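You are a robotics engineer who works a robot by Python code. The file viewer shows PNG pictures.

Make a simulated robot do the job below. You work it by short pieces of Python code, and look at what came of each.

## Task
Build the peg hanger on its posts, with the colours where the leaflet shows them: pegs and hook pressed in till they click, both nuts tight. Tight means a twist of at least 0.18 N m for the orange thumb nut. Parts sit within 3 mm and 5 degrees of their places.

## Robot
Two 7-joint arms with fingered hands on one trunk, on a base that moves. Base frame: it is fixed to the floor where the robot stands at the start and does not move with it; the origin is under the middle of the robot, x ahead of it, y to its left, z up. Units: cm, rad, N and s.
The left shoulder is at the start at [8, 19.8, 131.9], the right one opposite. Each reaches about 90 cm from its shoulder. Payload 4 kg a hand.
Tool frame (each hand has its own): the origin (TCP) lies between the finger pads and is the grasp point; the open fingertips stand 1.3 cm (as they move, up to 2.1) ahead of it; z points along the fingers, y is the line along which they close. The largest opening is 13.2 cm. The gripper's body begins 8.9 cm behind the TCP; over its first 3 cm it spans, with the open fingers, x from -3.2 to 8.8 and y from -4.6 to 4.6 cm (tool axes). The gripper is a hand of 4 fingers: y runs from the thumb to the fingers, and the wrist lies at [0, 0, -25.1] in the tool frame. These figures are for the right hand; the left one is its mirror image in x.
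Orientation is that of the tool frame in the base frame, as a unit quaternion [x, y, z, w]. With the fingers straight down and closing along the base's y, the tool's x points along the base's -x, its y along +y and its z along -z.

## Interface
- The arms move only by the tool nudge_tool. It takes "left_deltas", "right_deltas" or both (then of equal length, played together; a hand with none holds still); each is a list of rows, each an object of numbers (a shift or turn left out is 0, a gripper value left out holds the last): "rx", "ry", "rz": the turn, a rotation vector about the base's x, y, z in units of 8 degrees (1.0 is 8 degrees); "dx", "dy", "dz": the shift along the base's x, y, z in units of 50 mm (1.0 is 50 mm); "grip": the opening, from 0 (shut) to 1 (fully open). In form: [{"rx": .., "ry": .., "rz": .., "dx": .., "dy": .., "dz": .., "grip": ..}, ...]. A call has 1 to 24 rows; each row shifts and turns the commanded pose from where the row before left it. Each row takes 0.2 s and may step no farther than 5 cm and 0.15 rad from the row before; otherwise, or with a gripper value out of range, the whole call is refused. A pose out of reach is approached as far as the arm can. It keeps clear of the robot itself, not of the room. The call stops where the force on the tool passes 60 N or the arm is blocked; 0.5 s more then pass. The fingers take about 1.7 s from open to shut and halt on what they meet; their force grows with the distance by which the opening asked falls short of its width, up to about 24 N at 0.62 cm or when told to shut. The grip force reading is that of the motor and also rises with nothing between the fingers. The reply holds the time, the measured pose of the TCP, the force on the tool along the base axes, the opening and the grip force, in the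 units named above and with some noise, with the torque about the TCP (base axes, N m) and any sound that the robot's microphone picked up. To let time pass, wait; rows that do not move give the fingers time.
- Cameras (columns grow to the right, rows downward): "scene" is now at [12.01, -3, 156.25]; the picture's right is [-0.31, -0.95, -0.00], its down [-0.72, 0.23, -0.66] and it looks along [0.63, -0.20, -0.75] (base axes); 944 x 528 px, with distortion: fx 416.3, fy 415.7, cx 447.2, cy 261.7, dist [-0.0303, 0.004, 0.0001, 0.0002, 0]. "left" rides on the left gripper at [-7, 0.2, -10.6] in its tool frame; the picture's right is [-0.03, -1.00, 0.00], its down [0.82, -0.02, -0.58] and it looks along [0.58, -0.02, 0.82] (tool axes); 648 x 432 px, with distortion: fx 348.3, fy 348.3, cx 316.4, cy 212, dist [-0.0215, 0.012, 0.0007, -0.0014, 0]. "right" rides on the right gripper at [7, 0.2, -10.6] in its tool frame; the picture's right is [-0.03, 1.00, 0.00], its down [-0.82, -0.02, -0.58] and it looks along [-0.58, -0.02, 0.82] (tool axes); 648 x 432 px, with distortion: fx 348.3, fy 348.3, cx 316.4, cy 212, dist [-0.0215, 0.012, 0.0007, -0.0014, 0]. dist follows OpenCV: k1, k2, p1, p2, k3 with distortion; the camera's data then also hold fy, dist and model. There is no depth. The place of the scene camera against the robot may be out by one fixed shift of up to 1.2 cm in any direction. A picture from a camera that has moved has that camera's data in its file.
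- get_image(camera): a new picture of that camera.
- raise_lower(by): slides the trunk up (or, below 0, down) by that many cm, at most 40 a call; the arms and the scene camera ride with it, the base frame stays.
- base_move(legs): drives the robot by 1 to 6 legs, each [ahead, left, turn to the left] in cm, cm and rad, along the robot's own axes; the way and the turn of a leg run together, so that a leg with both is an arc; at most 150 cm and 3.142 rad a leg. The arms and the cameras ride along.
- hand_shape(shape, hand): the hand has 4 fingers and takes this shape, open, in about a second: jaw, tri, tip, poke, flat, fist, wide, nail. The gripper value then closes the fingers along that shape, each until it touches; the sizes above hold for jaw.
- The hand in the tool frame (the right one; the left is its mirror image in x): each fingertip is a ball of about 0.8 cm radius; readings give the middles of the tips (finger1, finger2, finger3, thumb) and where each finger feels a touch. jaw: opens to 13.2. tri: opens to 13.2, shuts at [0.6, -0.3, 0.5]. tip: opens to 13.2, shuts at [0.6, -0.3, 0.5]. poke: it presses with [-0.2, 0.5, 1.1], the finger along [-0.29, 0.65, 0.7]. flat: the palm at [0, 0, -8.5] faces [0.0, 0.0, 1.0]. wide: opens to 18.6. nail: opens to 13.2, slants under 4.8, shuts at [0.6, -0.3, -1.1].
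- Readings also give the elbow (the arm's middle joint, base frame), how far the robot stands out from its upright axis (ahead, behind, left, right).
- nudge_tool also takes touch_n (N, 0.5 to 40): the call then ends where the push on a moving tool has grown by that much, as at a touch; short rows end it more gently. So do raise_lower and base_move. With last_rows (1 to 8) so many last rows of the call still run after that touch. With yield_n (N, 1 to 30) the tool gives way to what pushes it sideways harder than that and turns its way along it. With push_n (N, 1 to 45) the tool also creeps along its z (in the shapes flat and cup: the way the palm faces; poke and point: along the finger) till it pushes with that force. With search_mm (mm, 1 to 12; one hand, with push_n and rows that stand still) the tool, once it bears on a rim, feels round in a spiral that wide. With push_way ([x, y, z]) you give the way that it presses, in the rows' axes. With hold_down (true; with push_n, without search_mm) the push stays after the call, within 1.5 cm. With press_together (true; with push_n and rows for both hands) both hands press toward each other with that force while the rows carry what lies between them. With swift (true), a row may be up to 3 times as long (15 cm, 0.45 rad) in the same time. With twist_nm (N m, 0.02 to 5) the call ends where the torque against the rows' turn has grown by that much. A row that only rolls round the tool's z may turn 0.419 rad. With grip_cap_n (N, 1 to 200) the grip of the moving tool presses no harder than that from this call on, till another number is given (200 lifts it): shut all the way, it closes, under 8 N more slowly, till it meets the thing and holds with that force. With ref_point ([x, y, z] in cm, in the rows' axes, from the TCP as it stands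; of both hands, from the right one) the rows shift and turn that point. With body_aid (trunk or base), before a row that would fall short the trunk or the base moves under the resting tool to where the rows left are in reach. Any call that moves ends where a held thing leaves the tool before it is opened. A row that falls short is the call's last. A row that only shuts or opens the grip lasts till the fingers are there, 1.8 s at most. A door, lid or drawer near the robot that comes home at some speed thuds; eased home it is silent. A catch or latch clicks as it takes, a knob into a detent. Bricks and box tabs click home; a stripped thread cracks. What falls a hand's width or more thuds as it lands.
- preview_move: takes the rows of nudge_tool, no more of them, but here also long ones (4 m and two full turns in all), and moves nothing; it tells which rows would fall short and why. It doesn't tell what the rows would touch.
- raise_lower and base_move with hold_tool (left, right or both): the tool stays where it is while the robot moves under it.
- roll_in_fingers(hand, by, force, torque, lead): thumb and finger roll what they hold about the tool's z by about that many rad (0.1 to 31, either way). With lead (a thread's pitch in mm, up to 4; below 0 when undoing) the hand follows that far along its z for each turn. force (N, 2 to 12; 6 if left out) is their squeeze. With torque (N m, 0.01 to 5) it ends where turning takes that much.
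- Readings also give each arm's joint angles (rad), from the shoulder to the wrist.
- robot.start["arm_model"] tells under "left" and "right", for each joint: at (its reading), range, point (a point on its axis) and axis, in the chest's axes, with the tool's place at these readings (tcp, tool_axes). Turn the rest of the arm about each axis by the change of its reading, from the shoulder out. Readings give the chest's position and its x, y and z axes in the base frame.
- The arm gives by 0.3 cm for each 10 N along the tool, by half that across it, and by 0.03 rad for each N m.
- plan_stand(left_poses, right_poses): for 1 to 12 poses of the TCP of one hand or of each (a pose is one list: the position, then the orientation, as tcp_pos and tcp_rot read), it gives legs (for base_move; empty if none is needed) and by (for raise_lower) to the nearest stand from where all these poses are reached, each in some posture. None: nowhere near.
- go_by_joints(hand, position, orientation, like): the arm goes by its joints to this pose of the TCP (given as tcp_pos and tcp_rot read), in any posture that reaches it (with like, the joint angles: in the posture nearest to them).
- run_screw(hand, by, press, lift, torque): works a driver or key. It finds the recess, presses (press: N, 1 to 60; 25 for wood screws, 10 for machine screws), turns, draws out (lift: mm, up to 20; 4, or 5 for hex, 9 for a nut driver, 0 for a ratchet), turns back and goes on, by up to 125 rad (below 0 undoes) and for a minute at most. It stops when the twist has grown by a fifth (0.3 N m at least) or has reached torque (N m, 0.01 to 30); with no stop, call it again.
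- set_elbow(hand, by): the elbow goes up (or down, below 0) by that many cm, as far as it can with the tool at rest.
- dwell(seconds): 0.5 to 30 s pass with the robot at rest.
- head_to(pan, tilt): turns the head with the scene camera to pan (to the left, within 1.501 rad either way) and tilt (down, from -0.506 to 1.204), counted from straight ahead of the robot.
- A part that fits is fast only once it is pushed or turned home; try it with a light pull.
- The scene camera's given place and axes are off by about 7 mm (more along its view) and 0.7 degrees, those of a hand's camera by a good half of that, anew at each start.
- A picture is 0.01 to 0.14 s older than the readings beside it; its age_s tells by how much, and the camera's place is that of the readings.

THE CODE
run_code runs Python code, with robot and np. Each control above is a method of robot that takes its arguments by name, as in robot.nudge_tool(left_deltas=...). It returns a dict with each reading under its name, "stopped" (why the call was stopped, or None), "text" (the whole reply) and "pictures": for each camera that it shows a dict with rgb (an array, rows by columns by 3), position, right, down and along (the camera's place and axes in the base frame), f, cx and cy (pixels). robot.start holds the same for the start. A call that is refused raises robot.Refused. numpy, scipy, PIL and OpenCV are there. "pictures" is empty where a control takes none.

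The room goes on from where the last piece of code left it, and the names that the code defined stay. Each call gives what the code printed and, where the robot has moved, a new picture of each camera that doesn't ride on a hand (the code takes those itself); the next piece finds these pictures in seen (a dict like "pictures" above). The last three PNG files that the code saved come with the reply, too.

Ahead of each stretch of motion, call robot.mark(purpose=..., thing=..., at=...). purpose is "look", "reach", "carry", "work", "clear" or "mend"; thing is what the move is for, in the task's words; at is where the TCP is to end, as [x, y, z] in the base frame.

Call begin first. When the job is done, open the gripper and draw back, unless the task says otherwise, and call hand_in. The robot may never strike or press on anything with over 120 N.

Request:
begin()

```text
The code runs in /workdir/runs/start0.
clock: 0.0
left_tcp_pos: [44.1, 12.96, 98.65]
left_tcp_rot: [0.0, 1.0, 0.001, 0.0]
left_force: [0.4, 0.2, -0.7]
left_ft_torque: [0.0, 0.01, 0.05]
left_finger_gap: 13.19
left_grasp_force: 0.1
left_shape: jaw
left_fingertips: [[-1.7, 7.41, 0.52], [1.85, 7.41, 0.5], [1.72, -7.41, 0.45], [-1.73, -7.38, 0.48]]
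left_joint angles: [-0.183, -0.546, 1.623, 0.981, 1.857, 2.85, -2.672]
left_elbow: [15.77, 18.44, 112.63]
right_tcp_pos: [42.21, -57.93, 98.54]
right_tcp_rot: [0.0, 1.0, 0.002, -0.001]
right_force: [0.8, -0.7, -0.2]
right_ft_torque: [0.01, 0.01, -0.02]
right_finger_gap: 13.18
right_grasp_force: 0.1
right_shape: jaw
right_fingertips: [[1.79, 7.44, 0.51], [-1.81, 7.4, 0.53], [-1.77, -7.39, 0.51], [1.78, -7.44, 0.47]]
right_joint angles: [0.84, 0.319, 0.876, 0.85, 1.908, 2.796, -0.503]
right_elbow: [23.1, -36.4, 113.07]
trunk travel left (down, up): [-72.8, 11.2]
robot x, y, heading: [0.07, 0.34, 0.003]
stands out: [53.5, 27.5, 27.5, 66.1]
chest position: [0.23, -0.26, 131.83]
chest axes: [[1.0, 0.0, -0.0019], [0.0, 1.0, 0.0013], [0.0019, -0.0013, 1.0]]
head pan, tilt: [-0.311, 0.848]
at 0 s; pictures: scene
```

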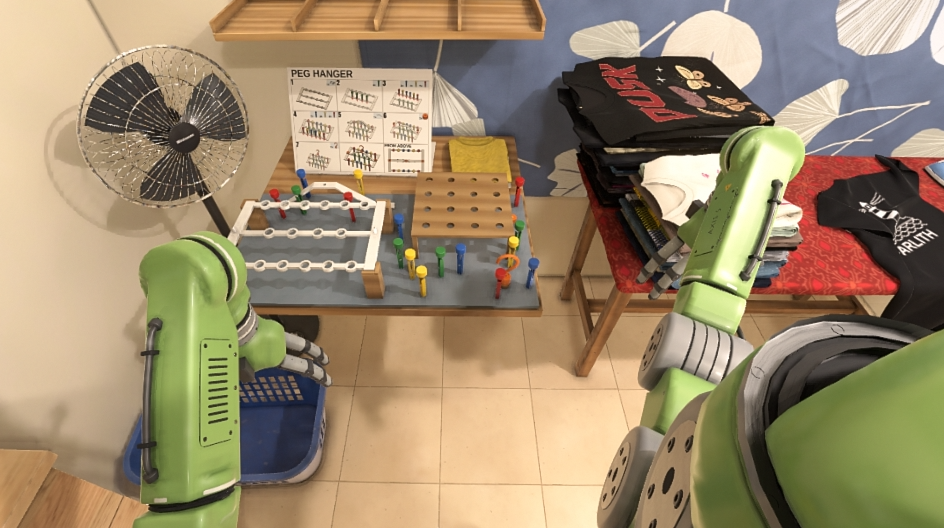

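```python
import cv2, json
from PIL import Image
s=robot.start
print(s.keys())
for k,v in s.items():
    if k not in('pictures','text'): print(k, v)
p=s['pictures']['scene']
print({k:v for k,v in p.items() if k!='rgb'})
im=Image.fromarray(p['rgb'])
im.crop((220,50,560,330)).resize((1360,1120),Image.LANCZOS).save('a.png')
im.crop((280,60,440,180)).resize((1440,1080),Image.LANCZOS).save('b.png')
```

```text
dict_keys(['stopped', 'text', 'clock', 'left_tcp_pos', 'left_tcp_rot', 'left_force', 'left_ft_torque', 'left_finger_gap', 'left_grasp_force', 'left_shape', 'left_fingertips', 'left_joint angles', 'left_elbow', 'right_tcp_pos', 'right_tcp_rot', 'right_force', 'right_ft_torque', 'right_finger_gap', 'right_grasp_force', 'right_shape', 'right_fingertips', 'right_joint angles', 'right_elbow', 'trunk travel left (down, up)', 'robot x, y, heading', 'stands out', 'chest position', 'chest axes', 'head pan, tilt', 'pictures', 'arm_model'])
stopped None
clock 0.0
left_tcp_pos [44.1, 12.96, 98.65]
left_tcp_rot [0.0, 1.0, 0.001, 0.0]
left_force [0.4, 0.2, -0.7]
left_ft_torque [0.0, 0.01, 0.05]
left_finger_gap 13.19
left_grasp_force 0.1
left_shape jaw
left_fingertips [[-1.7, 7.41, 0.52], [1.85, 7.41, 0.5], [1.72, -7.41, 0.45], [-1.73, -7.38, 0.48]]
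left_joint angles [-0.183, -0.546, 1.623, 0.981, 1.857, 2.85, -2.672]
left_elbow [15.77, 18.44, 112.63]
right_tcp_pos [42.21, -57.93, 98.54]
right_tcp_rot [0.0, 1.0, 0.002, -0.001]
right_force [0.8, -0.7, -0.2]
right_ft_torque [0.01, 0.01, -0.02]
right_finger_gap 13.18
right_grasp_force 0.1
right_shape jaw
right_fingertips [[1.79, 7.44, 0.51], [-1.81, 7.4, 0.53], [-1.77, -7.39, 0.51], [1.78, -7.44, 0.47]]
right_joint angles [0.84, 0.319, 0.876, 0.85, 1.908, 2.796, -0.503]
right_elbow [23.1, -36.4, 113.07]
trunk travel left (down, up) [-72.8, 11.2]
robot x, y, heading [0.07, 0.34, 0.003]
stands out [53.5, 27.5, 27.5, 66.1]
chest position [0.23, -0.26, 131.83]
chest axes [[1.0, 0.0, -0.0019], [0.0, 1.0, 0.0013], [0.0019, -0.0013, 1.0]]
head pan, tilt [-0.311, 0.848]
arm_model {'left': {'at': [-0.18361, -0.54576, 1.62333, 0.98122, 1.8572, 2.84925, -2.67158], 'range': [[-1.8675, 1.8675], [-1.15192, 2.16421], [-0.45379, 1.65806], [0.03491, 2.56563], [-2.86234, 2.86234], [-2.86234, 2.86234], [-3.00197, 3.00197]], 'point': [[7.74, 19.93, 10.01], [7.75, 19.92, 0.0], [-0.79, 21.5, -14.37], [15.44, 18.48, -19.11], [25.58, 16.6, -17.7], [43.58, 13.26, -7.93], [43.6, 13.25, -14.93]], 'axis': [[-0.0019, 0.0013, 1.0], [-0.1826, -0.9832, 0.0009], [-0.1826, -0.9832, 0.0009], [-0.1826, -0.9832, 0.0009], [-0.8676, 0.1607, -0.4707], [-0.7735, 0.393, 0.4972], [-0.003, 0.0017, 1.0]], 'slides': [False, False, False, False, False, False, False], 'tcp': [43.65, 13.22, -33.06], 'tool_axes': [[-1.0, -0.0001, -0.003], [-0.0001, 1.0, -0.0017], [0.003, -0.0017, -1.0]]}, 'right': {'at': [0.83933, 0.3194, 0.87546, 0.84928, 1.90747, 2.79549, -0.503], 'range': [[-1.8675, 1.8675], [-1.15192, 2.16421], [-0.45379, 1.65806], [0.03491, 2.56563], [-2.86234, 2.86234], [-2.86234, 2.86234], [-3.00197, 3.00197]],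 'point': [[7.73, -19.57, 10.06], [7.75, -19.58, 0.05], [11.31, -23.53, -15.88], [22.63, -36.14, -18.65], [29.53, -43.83, -17.39], [41.85, -57.56, -7.88], [41.86, -57.57, -14.88]], 'axis': [[0.0019, -0.0013, -1.0], [-0.7442, -0.668, -0.0005], [-0.7442, -0.668, -0.0005], [-0.7442, -0.668, -0.0005], [0.5936, -0.6617, 0.4579], [0.7601, -0.4182, -0.4974], [0.0028, -0.0017, -1.0]], 'slides': [False, False, False, False, False, False, False], 'tcp': [41.91, -57.6, -33.02], 'tool_axes': [[-1.0, 0.0, -0.0027], [0.0, 1.0, -0.0017], [0.0028, -0.0017, -1.0]]}}
{'position': array([ 12.01,  -3.  , 156.25]), 'right': array([-3.064e-01, -9.519e-01, -6.000e-04]), 'down': array([-0.7153,  0.2307, -0.6597]), 'along': array([ 0.6281, -0.2016, -0.7516]), 'f': 416.3, 'cx': 447.2, 'cy': 261.7, 'fy': 415.7, 'dist': array([-0.0303,  0.004 ,  0.0001,  0.0002,  0.    ]), 'model': 'radial', 'age_s': 0.029}
at 0 s; pictures: a.png, b.png
```

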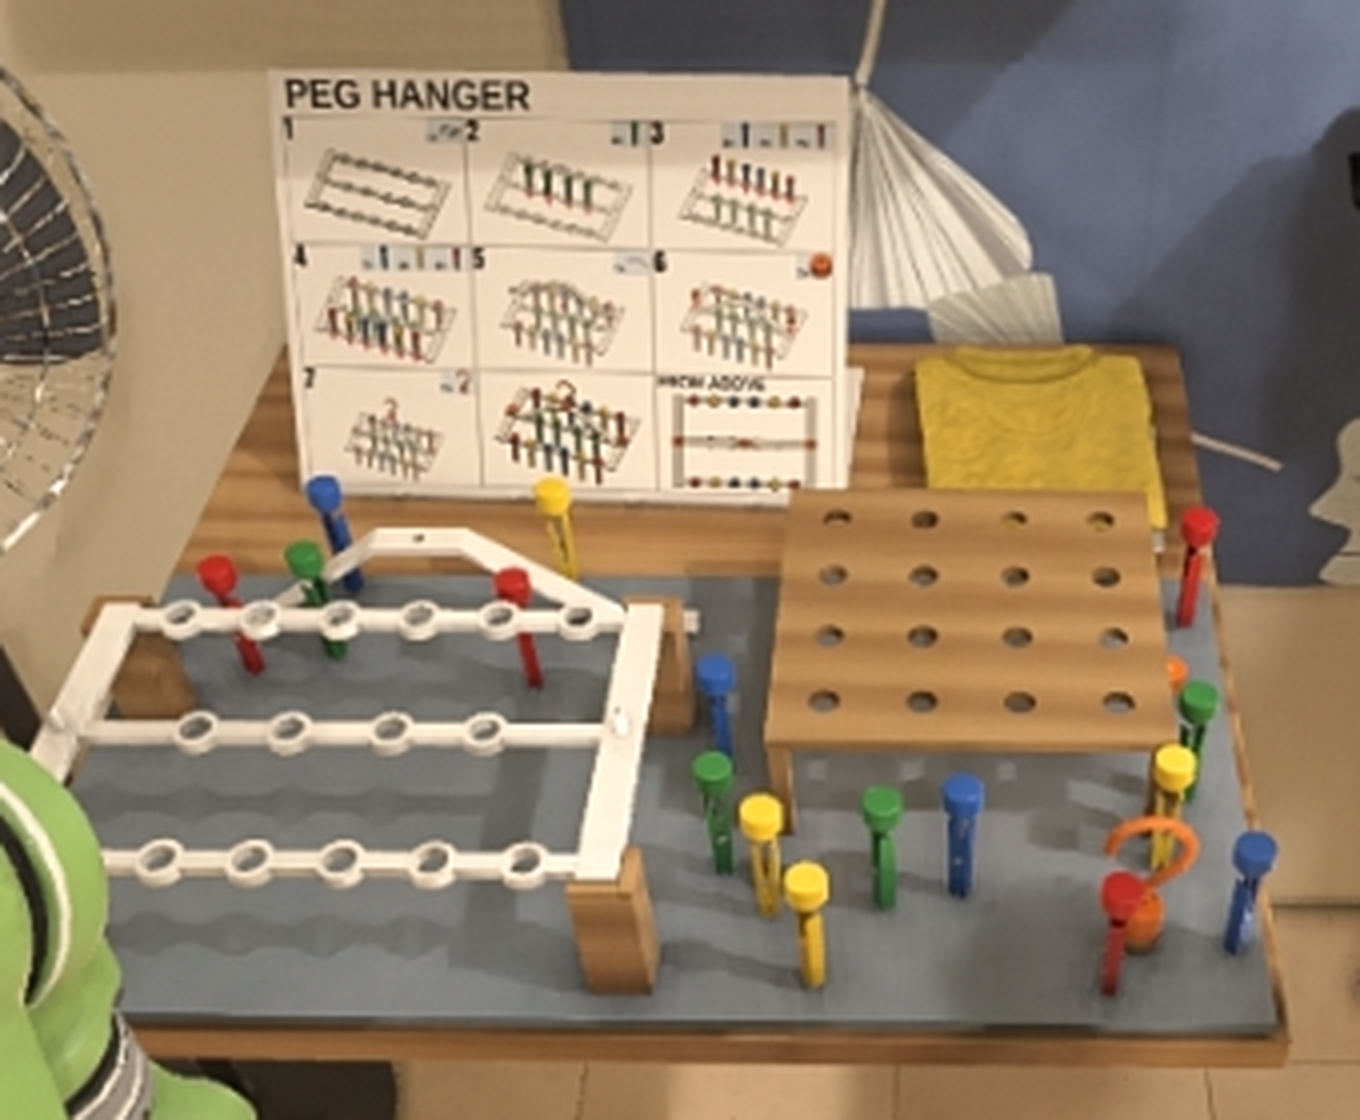

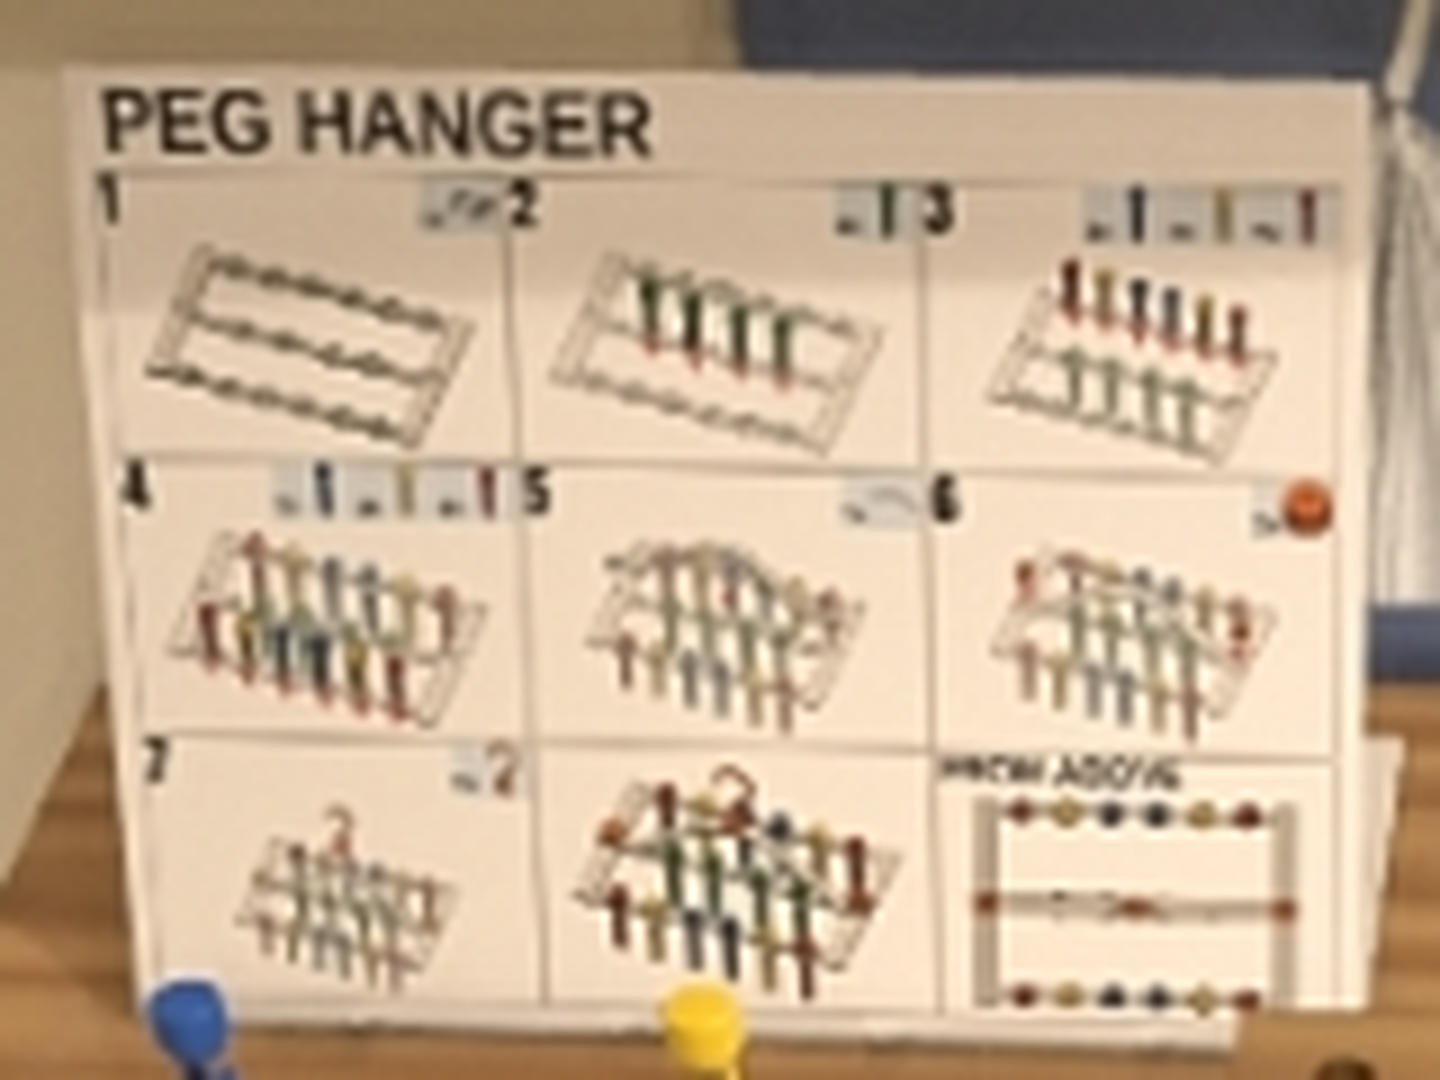

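```python
for c in ('left','right','scene'):
    r=robot.get_image(camera=c)
    p=r['pictures'][c]
    print(c,{k:v for k,v in p.items() if k!='rgb'})
    Image.fromarray(p['rgb']).resize((p['rgb'].shape[1]*2,p['rgb'].shape[0]*2),Image.LANCZOS).save(c+'.png')
print(r['text'])
```

```text
left {'position': array([ 51.06,  13.16, 109.39]), 'right': array([ 0.0269, -0.9997, -0.0017]), 'down': array([-0.8148, -0.023 ,  0.5792]), 'along': array([-0.579 , -0.0142, -0.8152]), 'f': 348.3, 'cx': 316.4, 'cy': 212.0, 'fy': 348.3, 'dist': array([-0.0215,  0.012 ,  0.0007, -0.0014,  0.    ]), 'model': 'radial', 'age_s': 0.045}
right {'position': array([ 35.39, -57.71, 109.11]), 'right': array([2.570e-02, 9.997e-01, 8.000e-04]), 'down': array([ 0.8163, -0.0214,  0.5772]), 'along': array([ 0.577 , -0.0143, -0.8166]), 'f': 348.3, 'cx': 316.4, 'cy': 212.0, 'fy': 348.3, 'dist': array([-0.0215,  0.012 ,  0.0007, -0.0014,  0.    ]), 'model': 'radial', 'age_s': 0.041}
scene {'position': array([ 12.01,  -3.  , 156.25]), 'right': array([-3.064e-01, -9.519e-01, -6.000e-04]), 'down': array([-0.7153,  0.2307, -0.6597]), 'along': array([ 0.6281, -0.2016, -0.7516]), 'f': 416.3, 'cx': 447.2, 'cy': 261.7, 'fy': 415.7, 'dist': array([-0.0303,  0.004 ,  0.0001,  0.0002,  0.    ]), 'model': 'radial', 'age_s': 0.029}
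taken
at 0 s; pictures: left.png, right.png, scene.png
```

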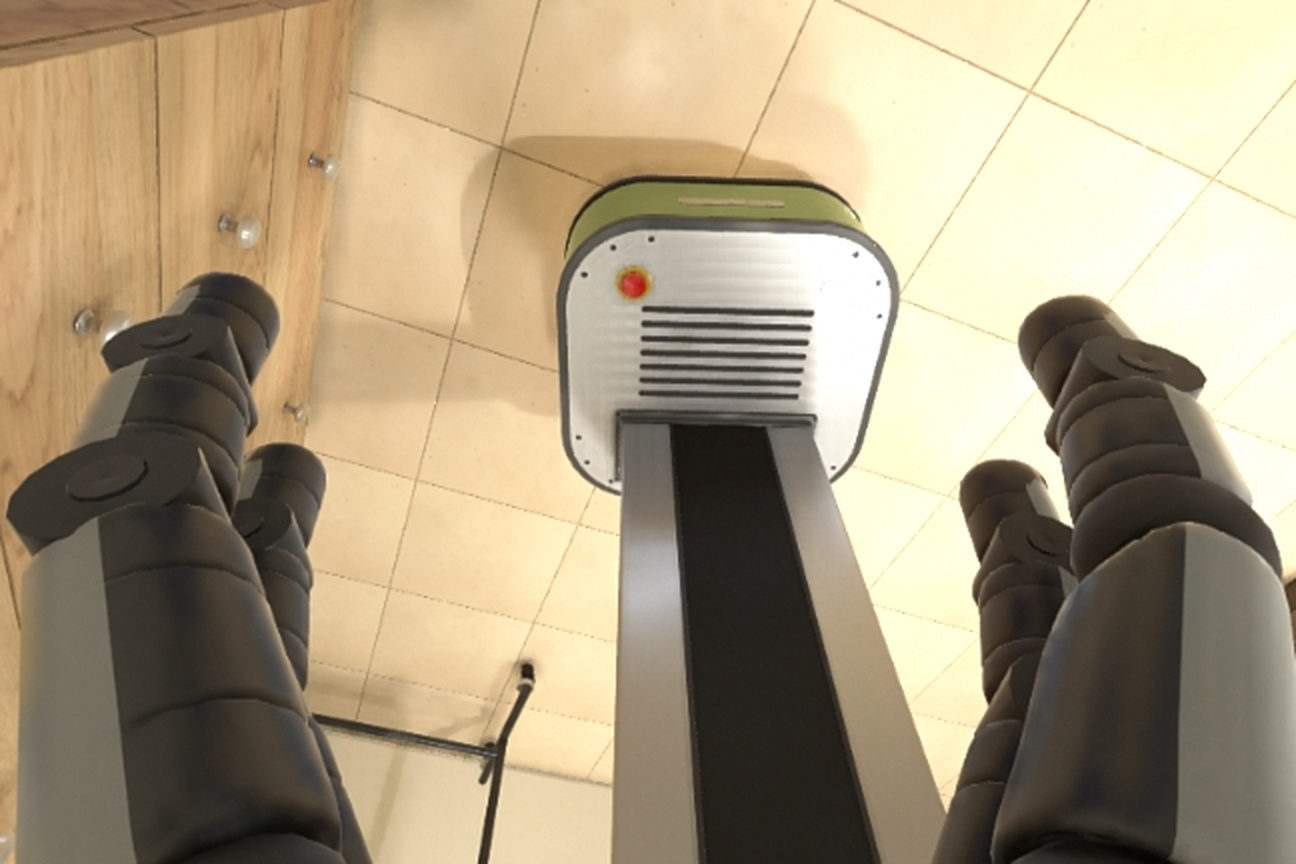

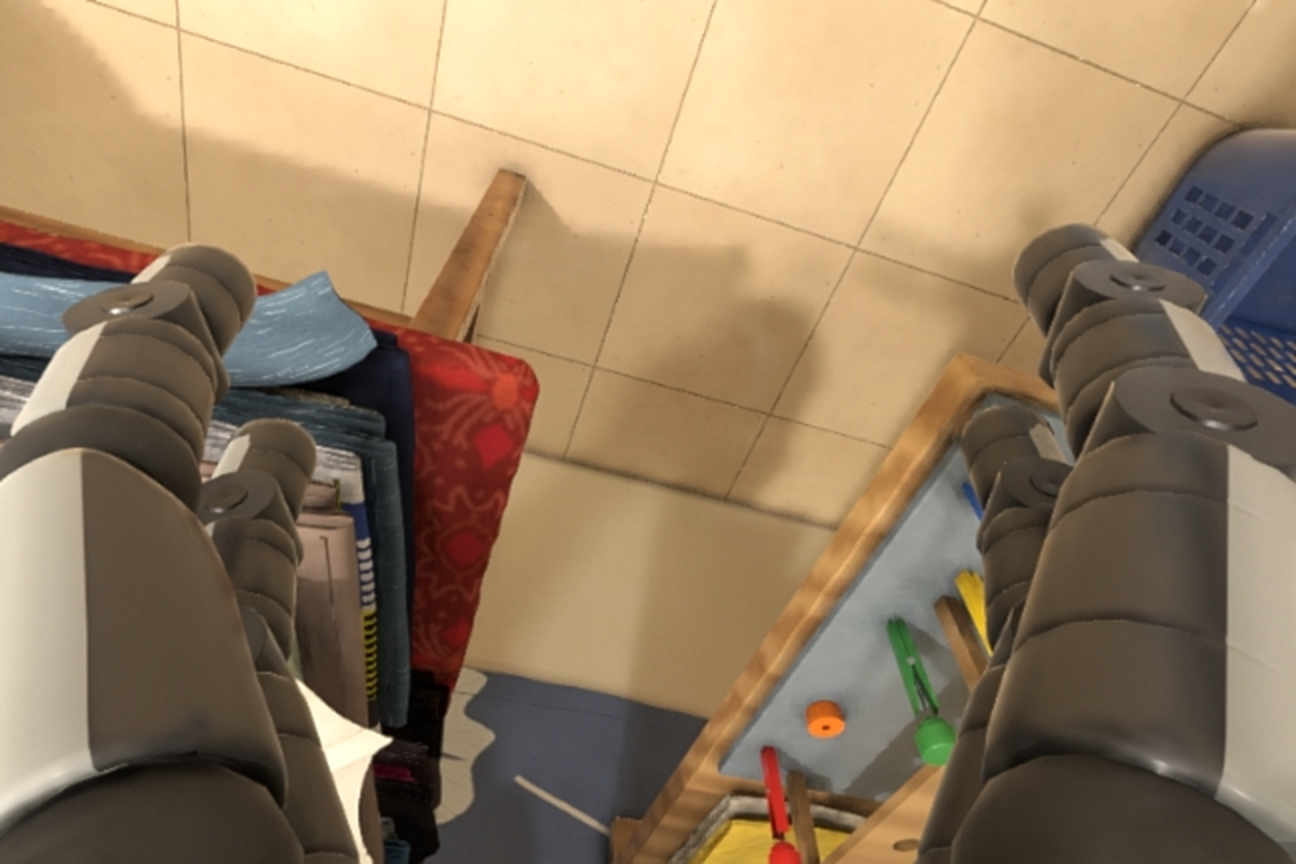

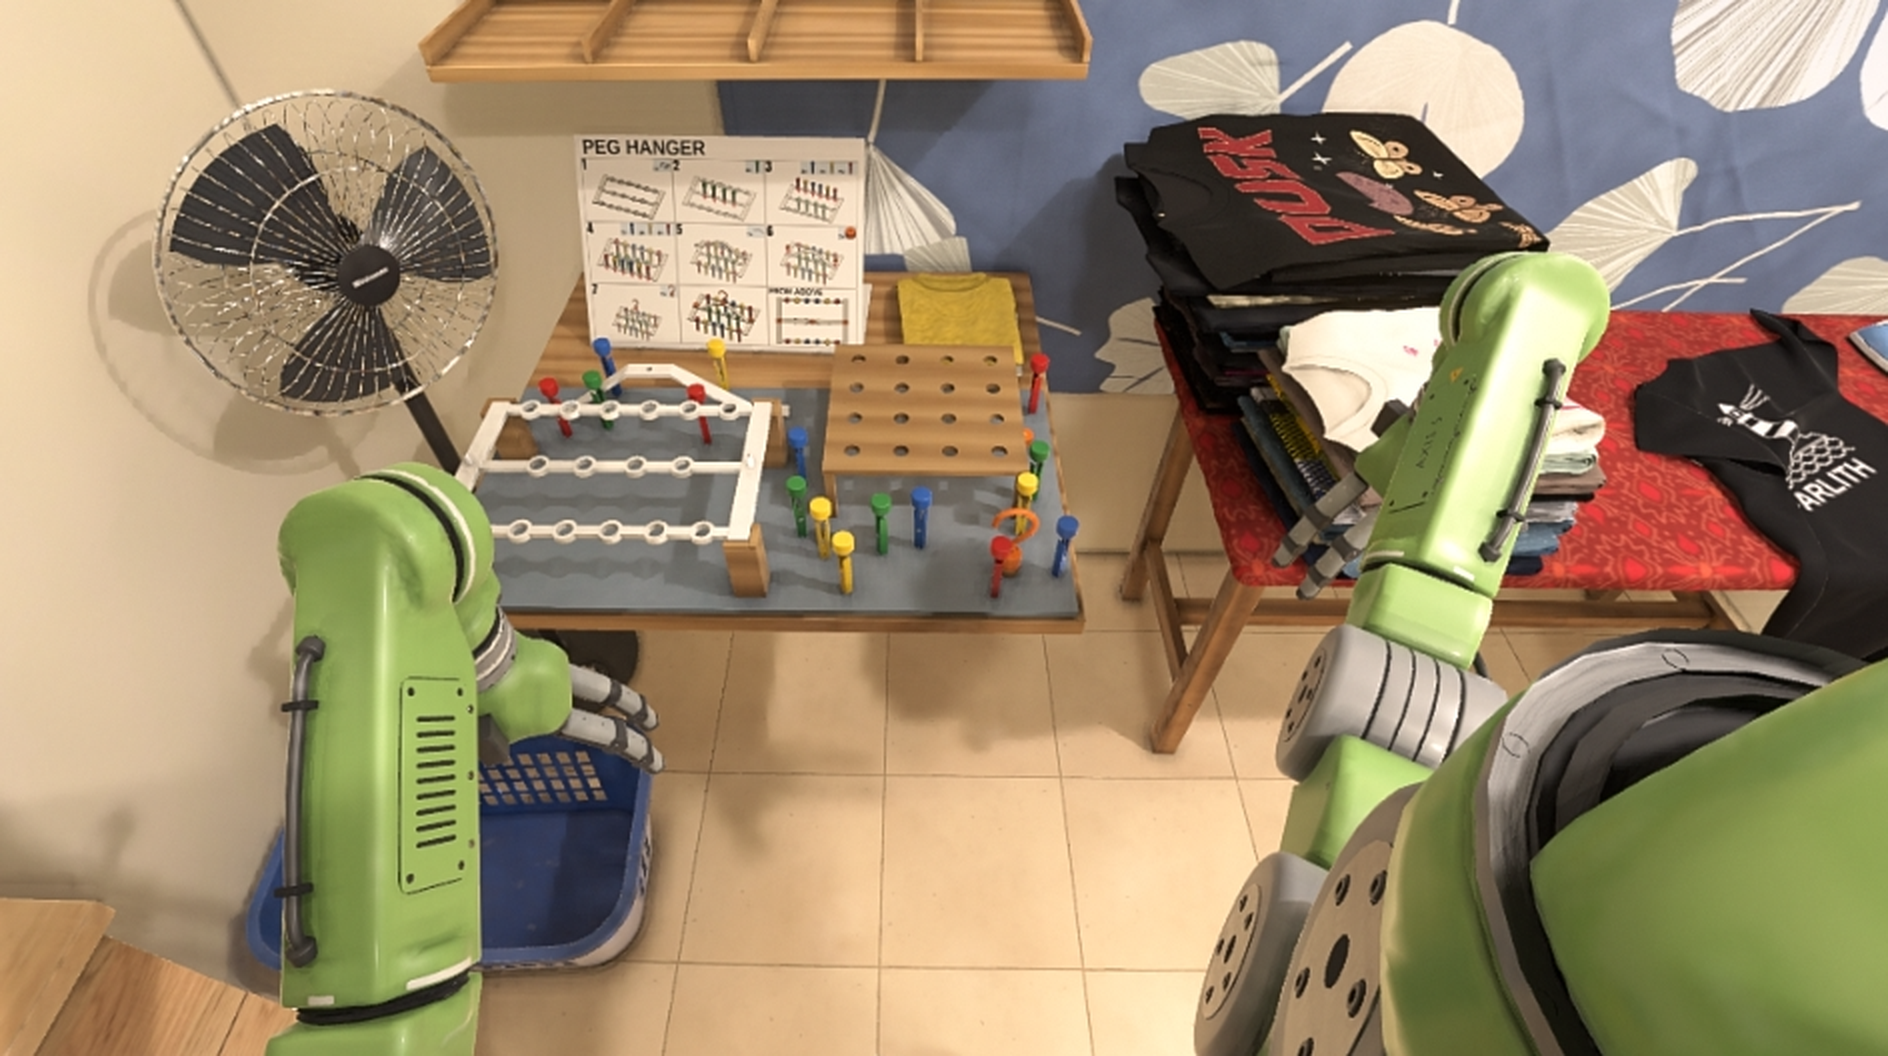

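```python
from scipy.spatial.transform import Rotation as R
np.set_printoptions(precision=2,suppress=True,linewidth=160)
def K(p): return np.array([[p['f'],0,p['cx']],[0,p.get('fy',p['f']),p['cy']],[0,0,1.]])
def Rm(p):
    M=np.array([p['right'],p['down'],p['along']],float).T
    u,_,vt=np.linalg.svd(M); return u@vt
def ray(p,uv):
    n=cv2.undistortPoints(np.array([[uv]],float),K(p),np.array(p['dist'],float))[0,0]
    d=Rm(p)@np.array([n[0],n[1],1.]); return np.array(p['position'],float),d/np.linalg.norm(d)
def onz(p,uv,z):
    o,d=ray(p,uv); return o+d*(z-o[2])/d[2]
def proj(p,X):
    X=np.atleast_2d(np.array(X,float)); c=(X-np.array(p['position']))@Rm(p)
    return cv2.projectPoints(c,np.zeros(3),np.zeros(3),K(p),np.array(p['dist'],float))[0][:,0].squeeze()
def tri(obs):
    A=np.zeros((3,3));b=np.zeros(3);rs=[]
    for p,uv in obs:
        o,d=ray(p,uv);M=np.eye(3)-np.outer(d,d);A+=M;b+=M@o;rs.append((o,d))
    X=np.linalg.solve(A,b)
    return X,[round(float(np.linalg.norm(np.cross(X-o,d))),2) for o,d in rs]
def pic(c): return robot.get_image(camera=c)['pictures'][c]
def crop(p,box,k,name,grid=0):
    im=p['rgb'] if isinstance(p,dict) else p
    x0,y0,x1,y1=[int(v) for v in box]
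    x0=max(x0,0);y0=max(y0,0);x1=min(x1,im.shape[1]);y1=min(y1,im.shape[0])
    a=cv2.resize(np.ascontiguousarray(im[y0:y1,x0:x1]),None,fx=k,fy=k,interpolation=cv2.INTER_CUBIC)
    if grid:
        for x in range((x0//grid+1)*grid,x1,grid):
            X=int((x-x0+.5)*k); cv2.line(a,(X,0),(X,10),(255,0,255),1); cv2.putText(a,str(x),(X-14,22),0,.42,(255,0,255),1)
            for y in range((y0//grid+1)*grid,y1,grid):
                Y=int((y-y0+.5)*k); cv2.circle(a,(X,Y),1,(255,0,255),-1)
        for y in range((y0//grid+1)*grid,y1,grid):
            Y=int((y-y0+.5)*k); cv2.line(a,(0,Y),(10,Y),(255,0,255),1); cv2.putText(a,str(y),(12,Y+4),0,.42,(255,0,255),1)
    if name: Image.fromarray(a).save(name)
    return a
S0=robot.start['pictures']['scene']; R0=pic('right')
def s4(u,v): return (220+u/4-.5,50+v/4-.5)
print('green head',tri([(S0,s4(1198,697)),(R0,(468.5,373))]))
print('red foot',tri([(S0,s4(1186,622)),(R0,(383.5,374))]))
print('nut',tri([(S0,s4(1172,668)),(R0,(412.5,361))]))
print('table corner',tri([(S0,s4(1288,1040)),(R0,(478,178))]))
```

```text
green head (array([ 75.02, -41.07,  87.37]), [0.64, 0.64])
red foot (array([ 90.5 , -48.34,  78.51]), [0.66, 0.66])
nut (array([ 84.93, -44.66,  79.85]), [0.79, 0.79])
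table corner (array([ 56.16, -40.33,  76.47]), [1.51, 1.51])
at 0 s; pictures: none, as the robot has not moved
```

```python
z=78.5
for n,uv in dict(FR=(1288,1040),FL=(110,1035),BR=(1178,347),BL=(283,345),matFR=(1275,1020),matBR=(1205,577),matBL=(170,577)).items():
    print(n,onz(S0,s4(*uv),z))
feet=dict(r1=(254,670),g1=(337,655),b1=(353,587),y1=(568,578),r2=(533,683),b2=(722,752),g2=(724,868),y2=(768,912),y3=(814,982),g3=(885,903),b3=(960,892),r3=(1109,990),b4=(1236,950),y4=(1160,868),r4=(1186,622),hook=(1141,938),post=(620,992))
for n,uv in feet.items(): print(n,onz(S0,s4(*uv),z))
for zz in (86,88,90):
  print(zz,[onz(S0,s4(*uv),zz)[:2] for uv in [(600,877),(645,605),(122,605),(620,725),(60,728)]])
for n,uv in dict(sh1=(213,33),sh2=(545,31)).items():
    print(n,[onz(S0,uv,zz) for zz in (115,120,125,130)])
print('basket',onz(S0,(326,375),25),onz(S0,(322,470),25),onz(S0,(322,485),0))
print('bench',onz(S0,(582,374),0),onz(S0,(565,298),0))
```

```text
FR [ 56.74 -39.74  78.5 ]
FL [77.54 23.9  78.5 ]
BR [124.06 -62.84  78.5 ]
BL [148.11   9.65  78.5 ]
matFR [ 58.22 -39.65  78.5 ]
matBR [ 95.48 -52.27  78.5 ]
matBL [118.84  19.6   78.5 ]
r1 [106.56  14.25  78.5 ]
g1 [106.33   8.62  78.5 ]
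b1 [113.46   6.87  78.5 ]
y1 [109.6   -8.18  78.5 ]
r2 [99.25 -3.94 78.5 ]
b2 [ 88.83 -14.68  78.5 ]
g2 [ 79.02 -12.44  78.5 ]
y2 [ 74.8  -14.13  78.5 ]
y3 [ 68.9  -15.35  78.5 ]
g3 [ 73.31 -21.04  78.5 ]
b3 [ 72.74 -25.63  78.5 ]
r3 [ 63.11 -31.44  78.5 ]
b4 [ 63.52 -39.69  78.5 ]
y4 [ 70.78 -37.97  78.5 ]
r4 [ 91.35 -48.91  78.5 ]
hook [ 66.08 -34.7   78.5 ]
post [71.64 -4.47 78.5 ]
86 [array([74.02, -4.83]), array([ 95.94, -11.94]), array([106.57,  20.5 ]), array([85.53, -8.24]), array([95.8 , 24.17])]
88 [array([72.26, -4.78]), array([ 93.55, -11.69]), array([103.88,  19.83]), array([83.44, -8.09]), array([93.41, 23.4 ])]
90 [array([70.49, -4.72]), array([ 91.17, -11.43]), array([101.19,  19.16]), array([81.34, -7.94]), array([91.03, 22.62])]
sh1 [array([142.24,  20.21, 115.  ]), array([126.46,  17.39, 120.  ]), array([110.67,  14.58, 125.  ]), array([ 94.88,  11.77, 130.  ])]
sh2 [array([115.41, -63.21, 115.  ]), array([102.88, -55.91, 120.  ]), array([ 90.34, -48.61, 125.  ]), array([ 77.81, -41.31, 130.  ])]
basket [85.5  16.72 25.  ] [55.44 21.72 25.  ] [58.86 27.03  0.  ]
bench [ 68.1  -78.33   0.  ] [104.38 -90.14   0.  ]
at 0 s; pictures: none, as the robot has not moved
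```

```python
AM=robot.start['arm_model']
def fk(h,q):
    m=AM[h];T=np.eye(4);pts=[]
    for i in range(7):
        a=np.array(m['axis'][i]);a/=np.linalg.norm(a);p=np.array(m['point'][i])
        pts.append((T@np.r_[p,1])[:3])
        Rr=R.from_rotvec(a*(q[i]-m['at'][i])).as_matrix();Ti=np.eye(4);Ti[:3,:3]=Rr;Ti[:3,3]=p-Rr@p
        T=T@Ti
    return (T@np.r_[m['tcp'],1])[:3],T[:3,:3]@np.array(m['tool_axes']).T,np.array(pts)
m=AM['right'];rng=np.array(m['range'])
res={}
for q2 in np.linspace(*rng[1],50):
  for q3 in np.linspace(*rng[2],30):
    for q4 in np.linspace(*rng[3],36):
        # planar
        a1=q2; a2=q2+q3+ (np.arctan2(16.94,2.77)-0.3194-0.87546); a3=q2+q3+q4+(np.arctan2(28.78,-10.77)-0.3194-0.87546-0.84928)
        a1=q2+(np.arctan2(5.32,15.93)-0.3194)
        r=16.8*np.sin(a1)+17.17*np.sin(a2)+30.73*np.sin(a3); z=-(16.8*np.cos(a1)+17.17*np.cos(a2)+30.73*np.cos(a3))
        pitch=np.arcsin(0.4579)+q2+q3+q4-0.3194-0.87546-0.84928
        if pitch<np.radians(28) and r>0:
            res.setdefault(int(round(z/4))*4,[]).append(r)
for z in sorted(res): 
    if -36<=z<=8: print('wrist dz',z,'tcp z',131.9+z-25.1,'r',round(min(res[z]),1),round(max(res[z]),1))
TH=-0.316; U=np.array([np.cos(TH),np.sin(TH),0]); V=np.array([-np.sin(TH),np.cos(TH),0])
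def uv(X): X=np.array(X); return np.array([X@U,X@V,X[2]])
def xy(u,v,z): return u*U+v*V+np.array([0,0,z])
for n,q in feet.items(): print(n,uv(onz(S0,s4(*q),78.5)))
print([uv(onz(S0,s4(*q),88)) for q in [(600,877),(645,605),(122,605),(620,725),(60,728)]])
print('basket',uv(onz(S0,(326,375),25)),uv(onz(S0,(322,470),25)),uv(onz(S0,(322,485),0)),uv(onz(S0,(326,420),20)))
print('bench corner',tri([(S0,(617,290)),(R0,(266,182))]))
```

```text
wrist dz -36 tcp z 70.80000000000001 r 0.0 55.0
wrist dz -32 tcp z 74.80000000000001 r 0.1 57.1
wrist dz -28 tcp z 78.80000000000001 r 0.1 59.1
wrist dz -24 tcp z 82.80000000000001 r 0.1 60.7
wrist dz -20 tcp z 86.80000000000001 r 3.8 62.1
wrist dz -16 tcp z 90.80000000000001 r 6.6 63.0
wrist dz -12 tcp z 94.80000000000001 r 7.8 63.8
wrist dz -8 tcp z 98.80000000000001 r 25.1 64.4
wrist dz -4 tcp z 102.80000000000001 r 43.0 64.7
wrist dz 0 tcp z 106.80000000000001 r 45.1 64.7
wrist dz 4 tcp z 110.80000000000001 r 47.3 64.7
wrist dz 8 tcp z 114.80000000000001 r 53.8 64.4
r1 [96.85 46.66 78.5 ]
g1 [98.39 41.24 78.5 ]
b1 [105.71  41.79  78.5 ]
y1 [106.72  26.29  78.5 ]
r2 [95.56 27.1  78.5 ]
b2 [88.99 13.65 78.5 ]
g2 [78.97 12.73 78.5 ]
y2 [75.49  9.81 78.5 ]
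y3 [70.26  6.82 78.5 ]
g3 [76.22  2.78 78.5 ]
b3 [77.1  -1.76 78.5 ]
r3 [ 69.75 -10.27  78.5 ]
b4 [ 72.71 -17.99  78.5 ]
y4 [ 79.08 -14.09  78.5 ]
r4 [102.02 -18.1   78.5 ]
hook [ 73.59 -12.45  78.5 ]
post [69.49 18.01 78.5 ]
[array([70.16, 17.91, 88.  ]), array([92.55, 17.96, 88.  ]), array([92.57, 51.13, 88.  ]), array([81.82, 18.24, 88.  ]), array([81.51, 51.27, 88.  ])]
basket [76.07 42.46 25.  ] [45.95 37.87 25.  ] [47.55 43.98  0.  ] [62.56 40.98 20.  ]
bench corner (array([ 59.71, -64.98,  69.81]), [1.3, 1.3])
at 0 s; pictures: none, as the robot has not moved
```

```python
ST=dict(robot.start)
def upd(r):
    global LAST
    LAST=r
    for k,v in r.items():
        if k not in('pictures',): ST[k]=v
    return r
def pose(h): return np.array(ST[h+'_tcp_pos'],float),R.from_quat(ST[h+'_tcp_rot'])
RD=R.from_quat([0,1,0,0])
def down(yaw): return R.from_euler('z',yaw)*RD
def yaw_of(rot): 
    y=rot.apply([0,1,0]); return np.arctan2(-y[0],y[1])
def row(dp=(0,0,0),dr=(0,0,0),g=None):
    d=dict(dx=float(dp[0]/5),dy=float(dp[1]/5),dz=float(dp[2]/5),rx=float(np.degrees(dr[0])/8),ry=float(np.degrees(dr[1])/8),rz=float(np.degrees(dr[2])/8))
    if g is not None: d['grip']=float(np.clip(g,0,1))
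    return d
def ease(n):
    w=np.minimum(np.minimum(np.arange(n)+1,n-np.arange(n)),2).astype(float); return w/w.sum()
def brief(r,hs=('left','right')):
    print('t',r.get('clock'),'stopped:',r['stopped'])
    for h in hs:
        p,q=pose(h); z=q.apply([0,0,1])
        print(h,'uv',uv(p),'yaw',round(np.degrees(yaw_of(q)-TH),1),'lean',np.degrees(uv(z)[:2]),'F',ST[h+'_force'],'T',ST[h+'_ft_torque'],'gap',ST[h+'_finger_gap'],'gf',ST[h+'_grasp_force'])
robot.mark(purpose='reach',thing='ready pose before the pegs',at=[33,36,104])
upd(robot.raise_lower(by=5))
w=ease(23)
pl,ql=pose('left');pr,qr=pose('right')
L=[row((np.array([33,36,104])-pl)*a,np.array([0,0,np.pi])*a) for a in w]
Rr=[row((np.array([34,-28,103])-pr)*a) for a in w]
pv=robot.preview_move(left_deltas=L,right_deltas=Rr);print(pv['text'])
```

```text
left hand would fall short: row 6, 10, 12, 13, 14, 15, 16, 17, 18, 19, 20, 21, 22, 23 (row 6: joint 3, 6 at its end (1 is at the shoulder); short by 0.8 cm and 0.087 rad; no clear posture reaches the last pose from here; it does with the base -10.0 cm ahead and 0.0 to the left; it does with the tool turned by [0.367, -0.367, 0.0] rad about the base axes; with body_aid the robot looks for a place from which the rows are in reach)
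right hand would fall short: row 17, 18, 19, 20, 21, 22, 23 (row 17: the arm would meet the robot's body; short by 1.4 cm and 0.0 rad; no clear posture reaches the last pose from here; it does with the base -7.1 cm ahead and 7.1 to the left; it does with the tool turned by [-0.262, 0.0, 0.0] rad about the base axes; with body_aid the robot looks for a place from which the rows are in reach)
left fingertips at the last pose, as now bent (base frame): [[31.1, 28.8, 103.7], [34.7, 28.8, 103.7], [34.7, 43.6, 103.7], [31.1, 43.6, 103.7]]
right fingertips at the last pose, as now bent (base frame): [[32.0, -20.7, 102.7], [35.6, -20.7, 102.7], [35.6, -35.5, 102.7], [32.0, -35.5, 102.7]]
at 1 s; pictures: scene
```

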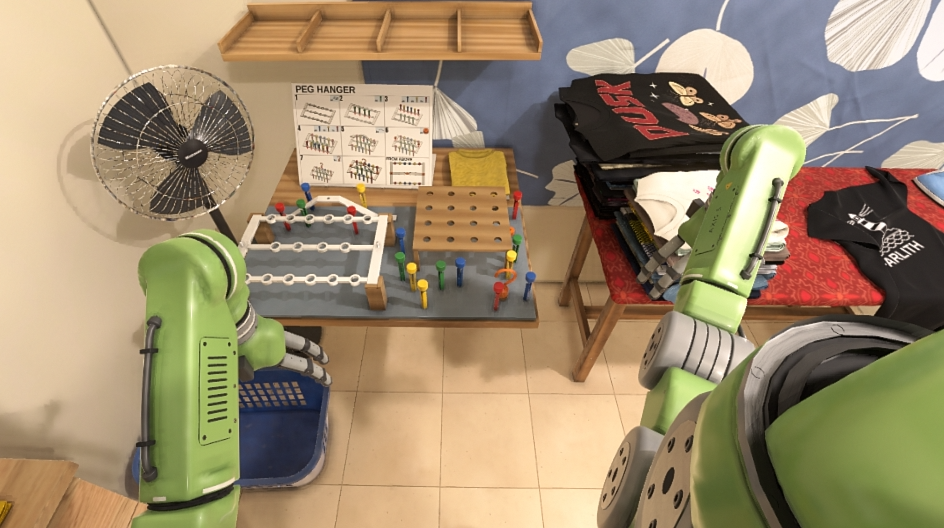

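```python
S1=seen['scene']
def canreach(h,p,rot=None):
    p0,q0=pose(h); p=np.array(p,float)
    dr=np.zeros(3) if rot is None else rot
    mid=np.array([p0[0],p0[1],min(p0[2],p[2])])
    rows=[row(mid-p0,dr),row(p-mid)]
    t=robot.preview_move(**{h+'_deltas':rows})['text']
    return t
import re
print(canreach('left',[40,36,100],np.array([0,0,3.1])))
for z in (102,98,88,80):
    print('z',z)
    for x in (26,30,34,38,42,50,60,65):
        s=''
        for y in (46,36,26,16,6,-4,-14,-24):
            t=canreach('left',[x,y,z],np.array([0,0,3.1]))
            s+=' . ' if 'fall short' in t.split('\n')[0] and 'would fall' in t else ' # '
        print(x,s)
```

```text
every row is in reach
left fingertips at the last pose, as now bent (base frame): [[37.8, 28.8, 99.6], [41.4, 28.7, 99.6], [42.0, 43.5, 99.6], [38.4, 43.6, 99.6]]
z 102
26  .  .  .  .  .  #  #  # 
30  .  .  .  .  #  #  #  # 
34  .  .  .  #  #  #  #  # 
38  #  .  .  #  #  #  #  # 
42  #  #  #  #  #  #  #  # 
50  #  #  #  #  #  #  #  # 
60  #  #  #  #  #  #  #  . 
65  #  #  #  #  #  #  .  . 
z 98
26  .  .  .  #  #  #  #  # 
30  #  .  .  #  #  #  #  # 
34  #  #  .  #  #  #  #  # 
38  #  #  #  #  #  #  #  # 
42  #  #  #  #  #  #  #  # 
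50  #  #  #  #  #  #  #  # 
60  #  #  #  #  #  #  #  . 
65  #  #  #  #  #  #  .  . 
z 88
26  #  #  #  #  #  #  #  # 
30  #  #  #  #  #  #  #  # 
34  #  #  #  #  #  #  #  # 
38  #  #  #  #  #  #  #  # 
42  #  #  #  #  #  #  #  # 
50  #  #  #  #  #  #  #  # 
60  #  #  #  #  #  #  .  . 
65  .  #  #  #  #  .  .  . 
z 80
26  #  #  .  #  #  #  #  # 
30  #  #  #  #  #  #  #  # 
34  #  #  #  #  #  #  #  # 
38  #  #  #  #  #  #  #  # 
42  #  #  #  #  #  #  #  # 
50  #  #  #  #  #  #  #  . 
60  .  #  #  #  #  .  .  . 
65  .  .  .  .  .  .  .  .
at 1 s; pictures: scene
```

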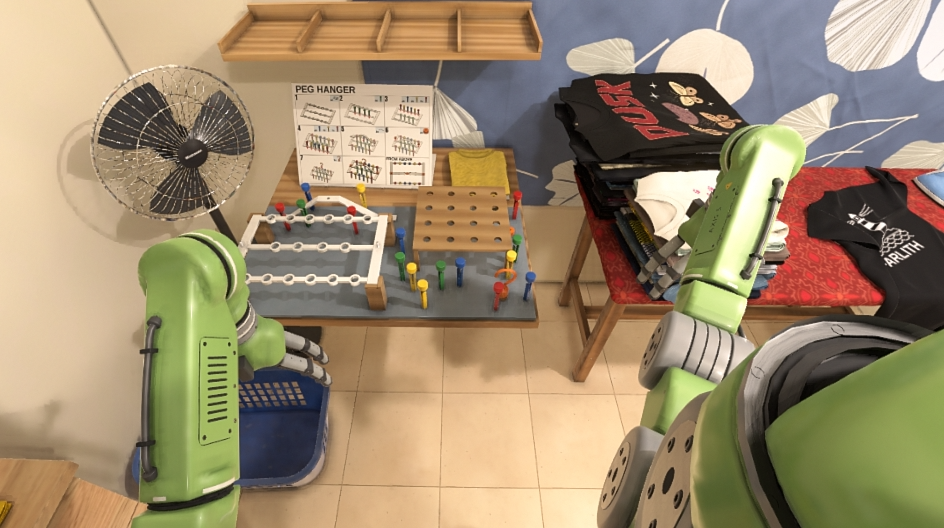

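```python
print(S1['position'],ST['chest position'])
a=crop(S0,(0,430,160,528),5,None,10);b=crop(S1,(0,430,160,528),5,None,10)
Image.fromarray(np.vstack([a,b])).save('a.png')
print('cab',tri([(S0,(55,452)),(S1,(76.5,462.5))]))
X,e=tri([(S0,(544,38.5)),(S1,(541.5,58.5))]);print('shelf',uv(X),e)
X,e=tri([(S0,(215,39.5)),(S1,(223,59.5))]);print('shelf',uv(X),e)
for z in (96,94,92,83,81):
    print('z',z)
    for x in ((26,29,32) if z>90 else (62,64,66)):
        s=''
        for y in (46,36,26,16,6,-4,-14,-24):
            t=canreach('left',[x,y,z],np.array([0,0,3.1]))
            s+=' . ' if 'would fall' in t else ' # '
        print(x,s)
```

```text
[ 12.06  -3.03 160.96] [0.35, -0.18, 136.64]
cab (array([45.81, 44.88, 95.16]), [0.03, 0.03])
shelf [117.18 -21.74 117.6 ] [0.08, 0.08]
shelf [115.3   56.18 118.37] [0.04, 0.04]
z 96
26  #  .  .  #  #  #  #  # 
29  #  .  .  #  #  #  #  # 
32  #  #  .  #  #  #  #  # 
z 94
26  #  .  .  #  #  #  #  # 
29  #  #  .  #  #  #  #  # 
32  #  #  #  #  #  #  #  # 
z 92
26  #  #  #  #  #  #  #  # 
29  #  #  #  #  #  #  #  # 
32  #  #  #  #  #  #  #  # 
z 83
62  .  #  #  #  #  .  .  . 
64  .  #  #  #  #  .  .  . 
66  .  .  #  #  .  .  .  . 
z 81
62  .  #  #  #  #  .  .  . 
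64  .  .  #  #  .  .  .  . 
66  .  .  .  .  .  .  .  .
at 1 s; pictures: scene, a.png
```

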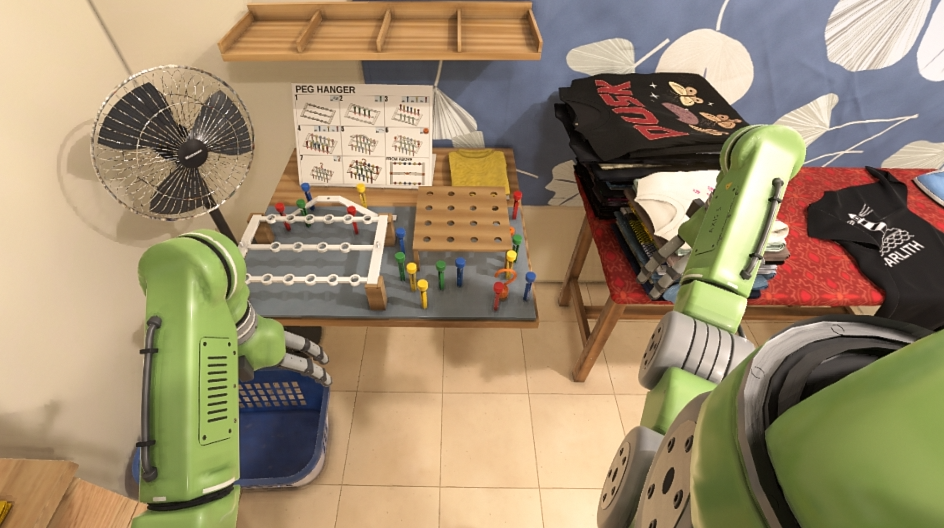

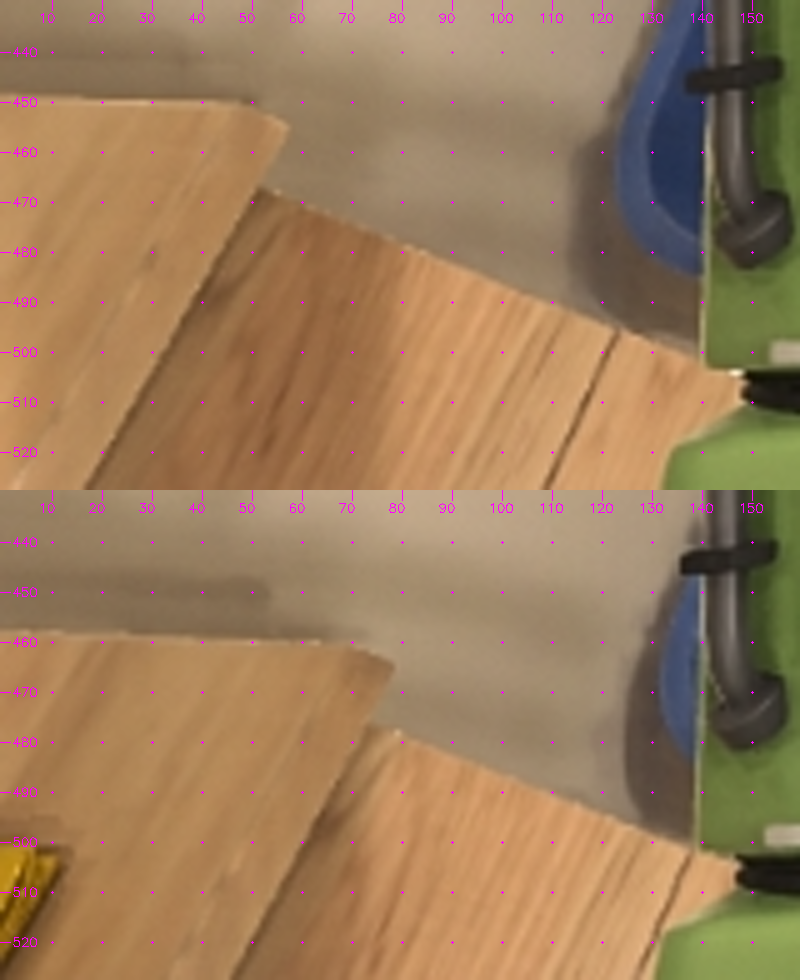

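```python
pr,qr=pose('right')
tgt=np.array([40,-30,102.])
Rr=[row((tgt-pr)*a) for a in ease(9)]
t=robot.preview_move(right_deltas=Rr)['text'];print(t)
if 'would fall' not in t:
    robot.mark(purpose='reach',thing='ready pose before the pegs',at=list(tgt))
    brief(upd(robot.nudge_tool(right_deltas=Rr)))
    x,y,h=ST['robot x, y, heading']
    d=xy(41.5,6.5,0)[:2]-np.array([x,y]); th=TH-h
    a=-(h+th/2); c,s=np.cos(a),np.sin(a)
    leg=np.array([[c,-s],[s,c]])@d/(np.sin(th/2)/(th/2))
    print(leg,th)
    robot.mark(purpose='reach',thing='stand at the table',at=list(xy(81.5,-23.5,102)))
    r=upd(robot.base_move(legs=[[float(leg[0]),float(leg[1]),float(th)]]))
    robot.mark(purpose='look',thing='frame and pegs')
    r=upd(robot.head_to(pan=0.15,tilt=1.08))
    print(r['text']);brief(r)
```

```text
every row is in reach
right fingertips at the last pose, as now bent (base frame): [[38.0, -22.7, 101.7], [41.6, -22.7, 101.7], [41.6, -37.5, 101.7], [38.0, -37.5, 101.7]]
t 3.5 stopped: None
left uv [ 37.66  26.1  103.67] yaw 18.1 lean [-0.14  0.07] F [0.3, 0.0, -1.0] T [0.01, 0.0, 0.02] gap 13.19 gf 0.0
right uv [ 47.31 -16.21 102.34] yaw 18.1 lean [-0.07 -0.14] F [0.0, 0.0, 0.3] T [0.04, 0.01, -0.01] gap 13.18 gf 0.1
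[42.17 -0.52] -0.319
clock: 8.2
left_tcp_pos: [87.37, -8.83, 103.61]
left_tcp_rot: [0.159, 0.987, 0.0, -0.001]
left_force: [-0.2, -0.7, 0.0]
left_ft_torque: [-0.02, -0.05, -0.01]
left_finger_gap: 13.19
left_grasp_force: 0.1
left_shape: jaw
left_fingertips: [[-1.7, 7.41, 0.52], [1.85, 7.41, 0.5], [1.72, -7.41, 0.45], [-1.73, -7.38, 0.48]]
left_joint angles: [-0.185, -0.539, 1.607, 0.988, 1.859, 2.847, -2.669]
left_elbow: [62.24, 5.1, 117.78]
right_tcp_pos: [69.98, -48.41, 102.29]
right_tcp_rot: [0.16, 0.987, 0.001, -0.001]
right_force: [-1.0, 0.2, -0.1]
right_ft_torque: [0.0, -0.02, 0.03]
right_finger_gap: 13.18
right_grasp_force: 0.1
right_shape: jaw
right_fingertips: [[1.79, 7.44, 0.51], [-1.81, 7.4, 0.53], [-1.77, -7.39, 0.51], [1.78, -7.44, 0.47]]
right_joint angles: [0.316, -0.668, 1.555, 1.176, 1.829, 2.88, -0.058]
right_elbow: [46.74, -31.55, 116.31]
trunk travel left (down, up): [-78.1, 5.9]
robot x, y, heading: [41.1, -7.23, -0.323]
stands out: [53.5, 27.5, 27.6, 38.4]
chest position: [41.59, -7.36, 137.15]
chest axes: [[0.9491, -0.3149, -0.0015], [0.3149, 0.9491, 0.0004], [0.0013, -0.0009, 1.0]]
head pan, tilt: [0.15, 1.08]
t 8.2 stopped: None
left uv [ 85.79  18.76 103.61] yaw -0.2 lean [-0.11 -0.02] F [-0.2, -0.7, 0.0] T [-0.02, -0.05, -0.01] gap 13.19 gf 0.1
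right uv [ 81.56 -24.27 102.29] yaw -0.3 lean [-0.13  0.1 ] F [-1.0, 0.2, -0.1] T [0.0, -0.02, 0.03] gap 13.18 gf 0.1
at 8 s; pictures: scene
```

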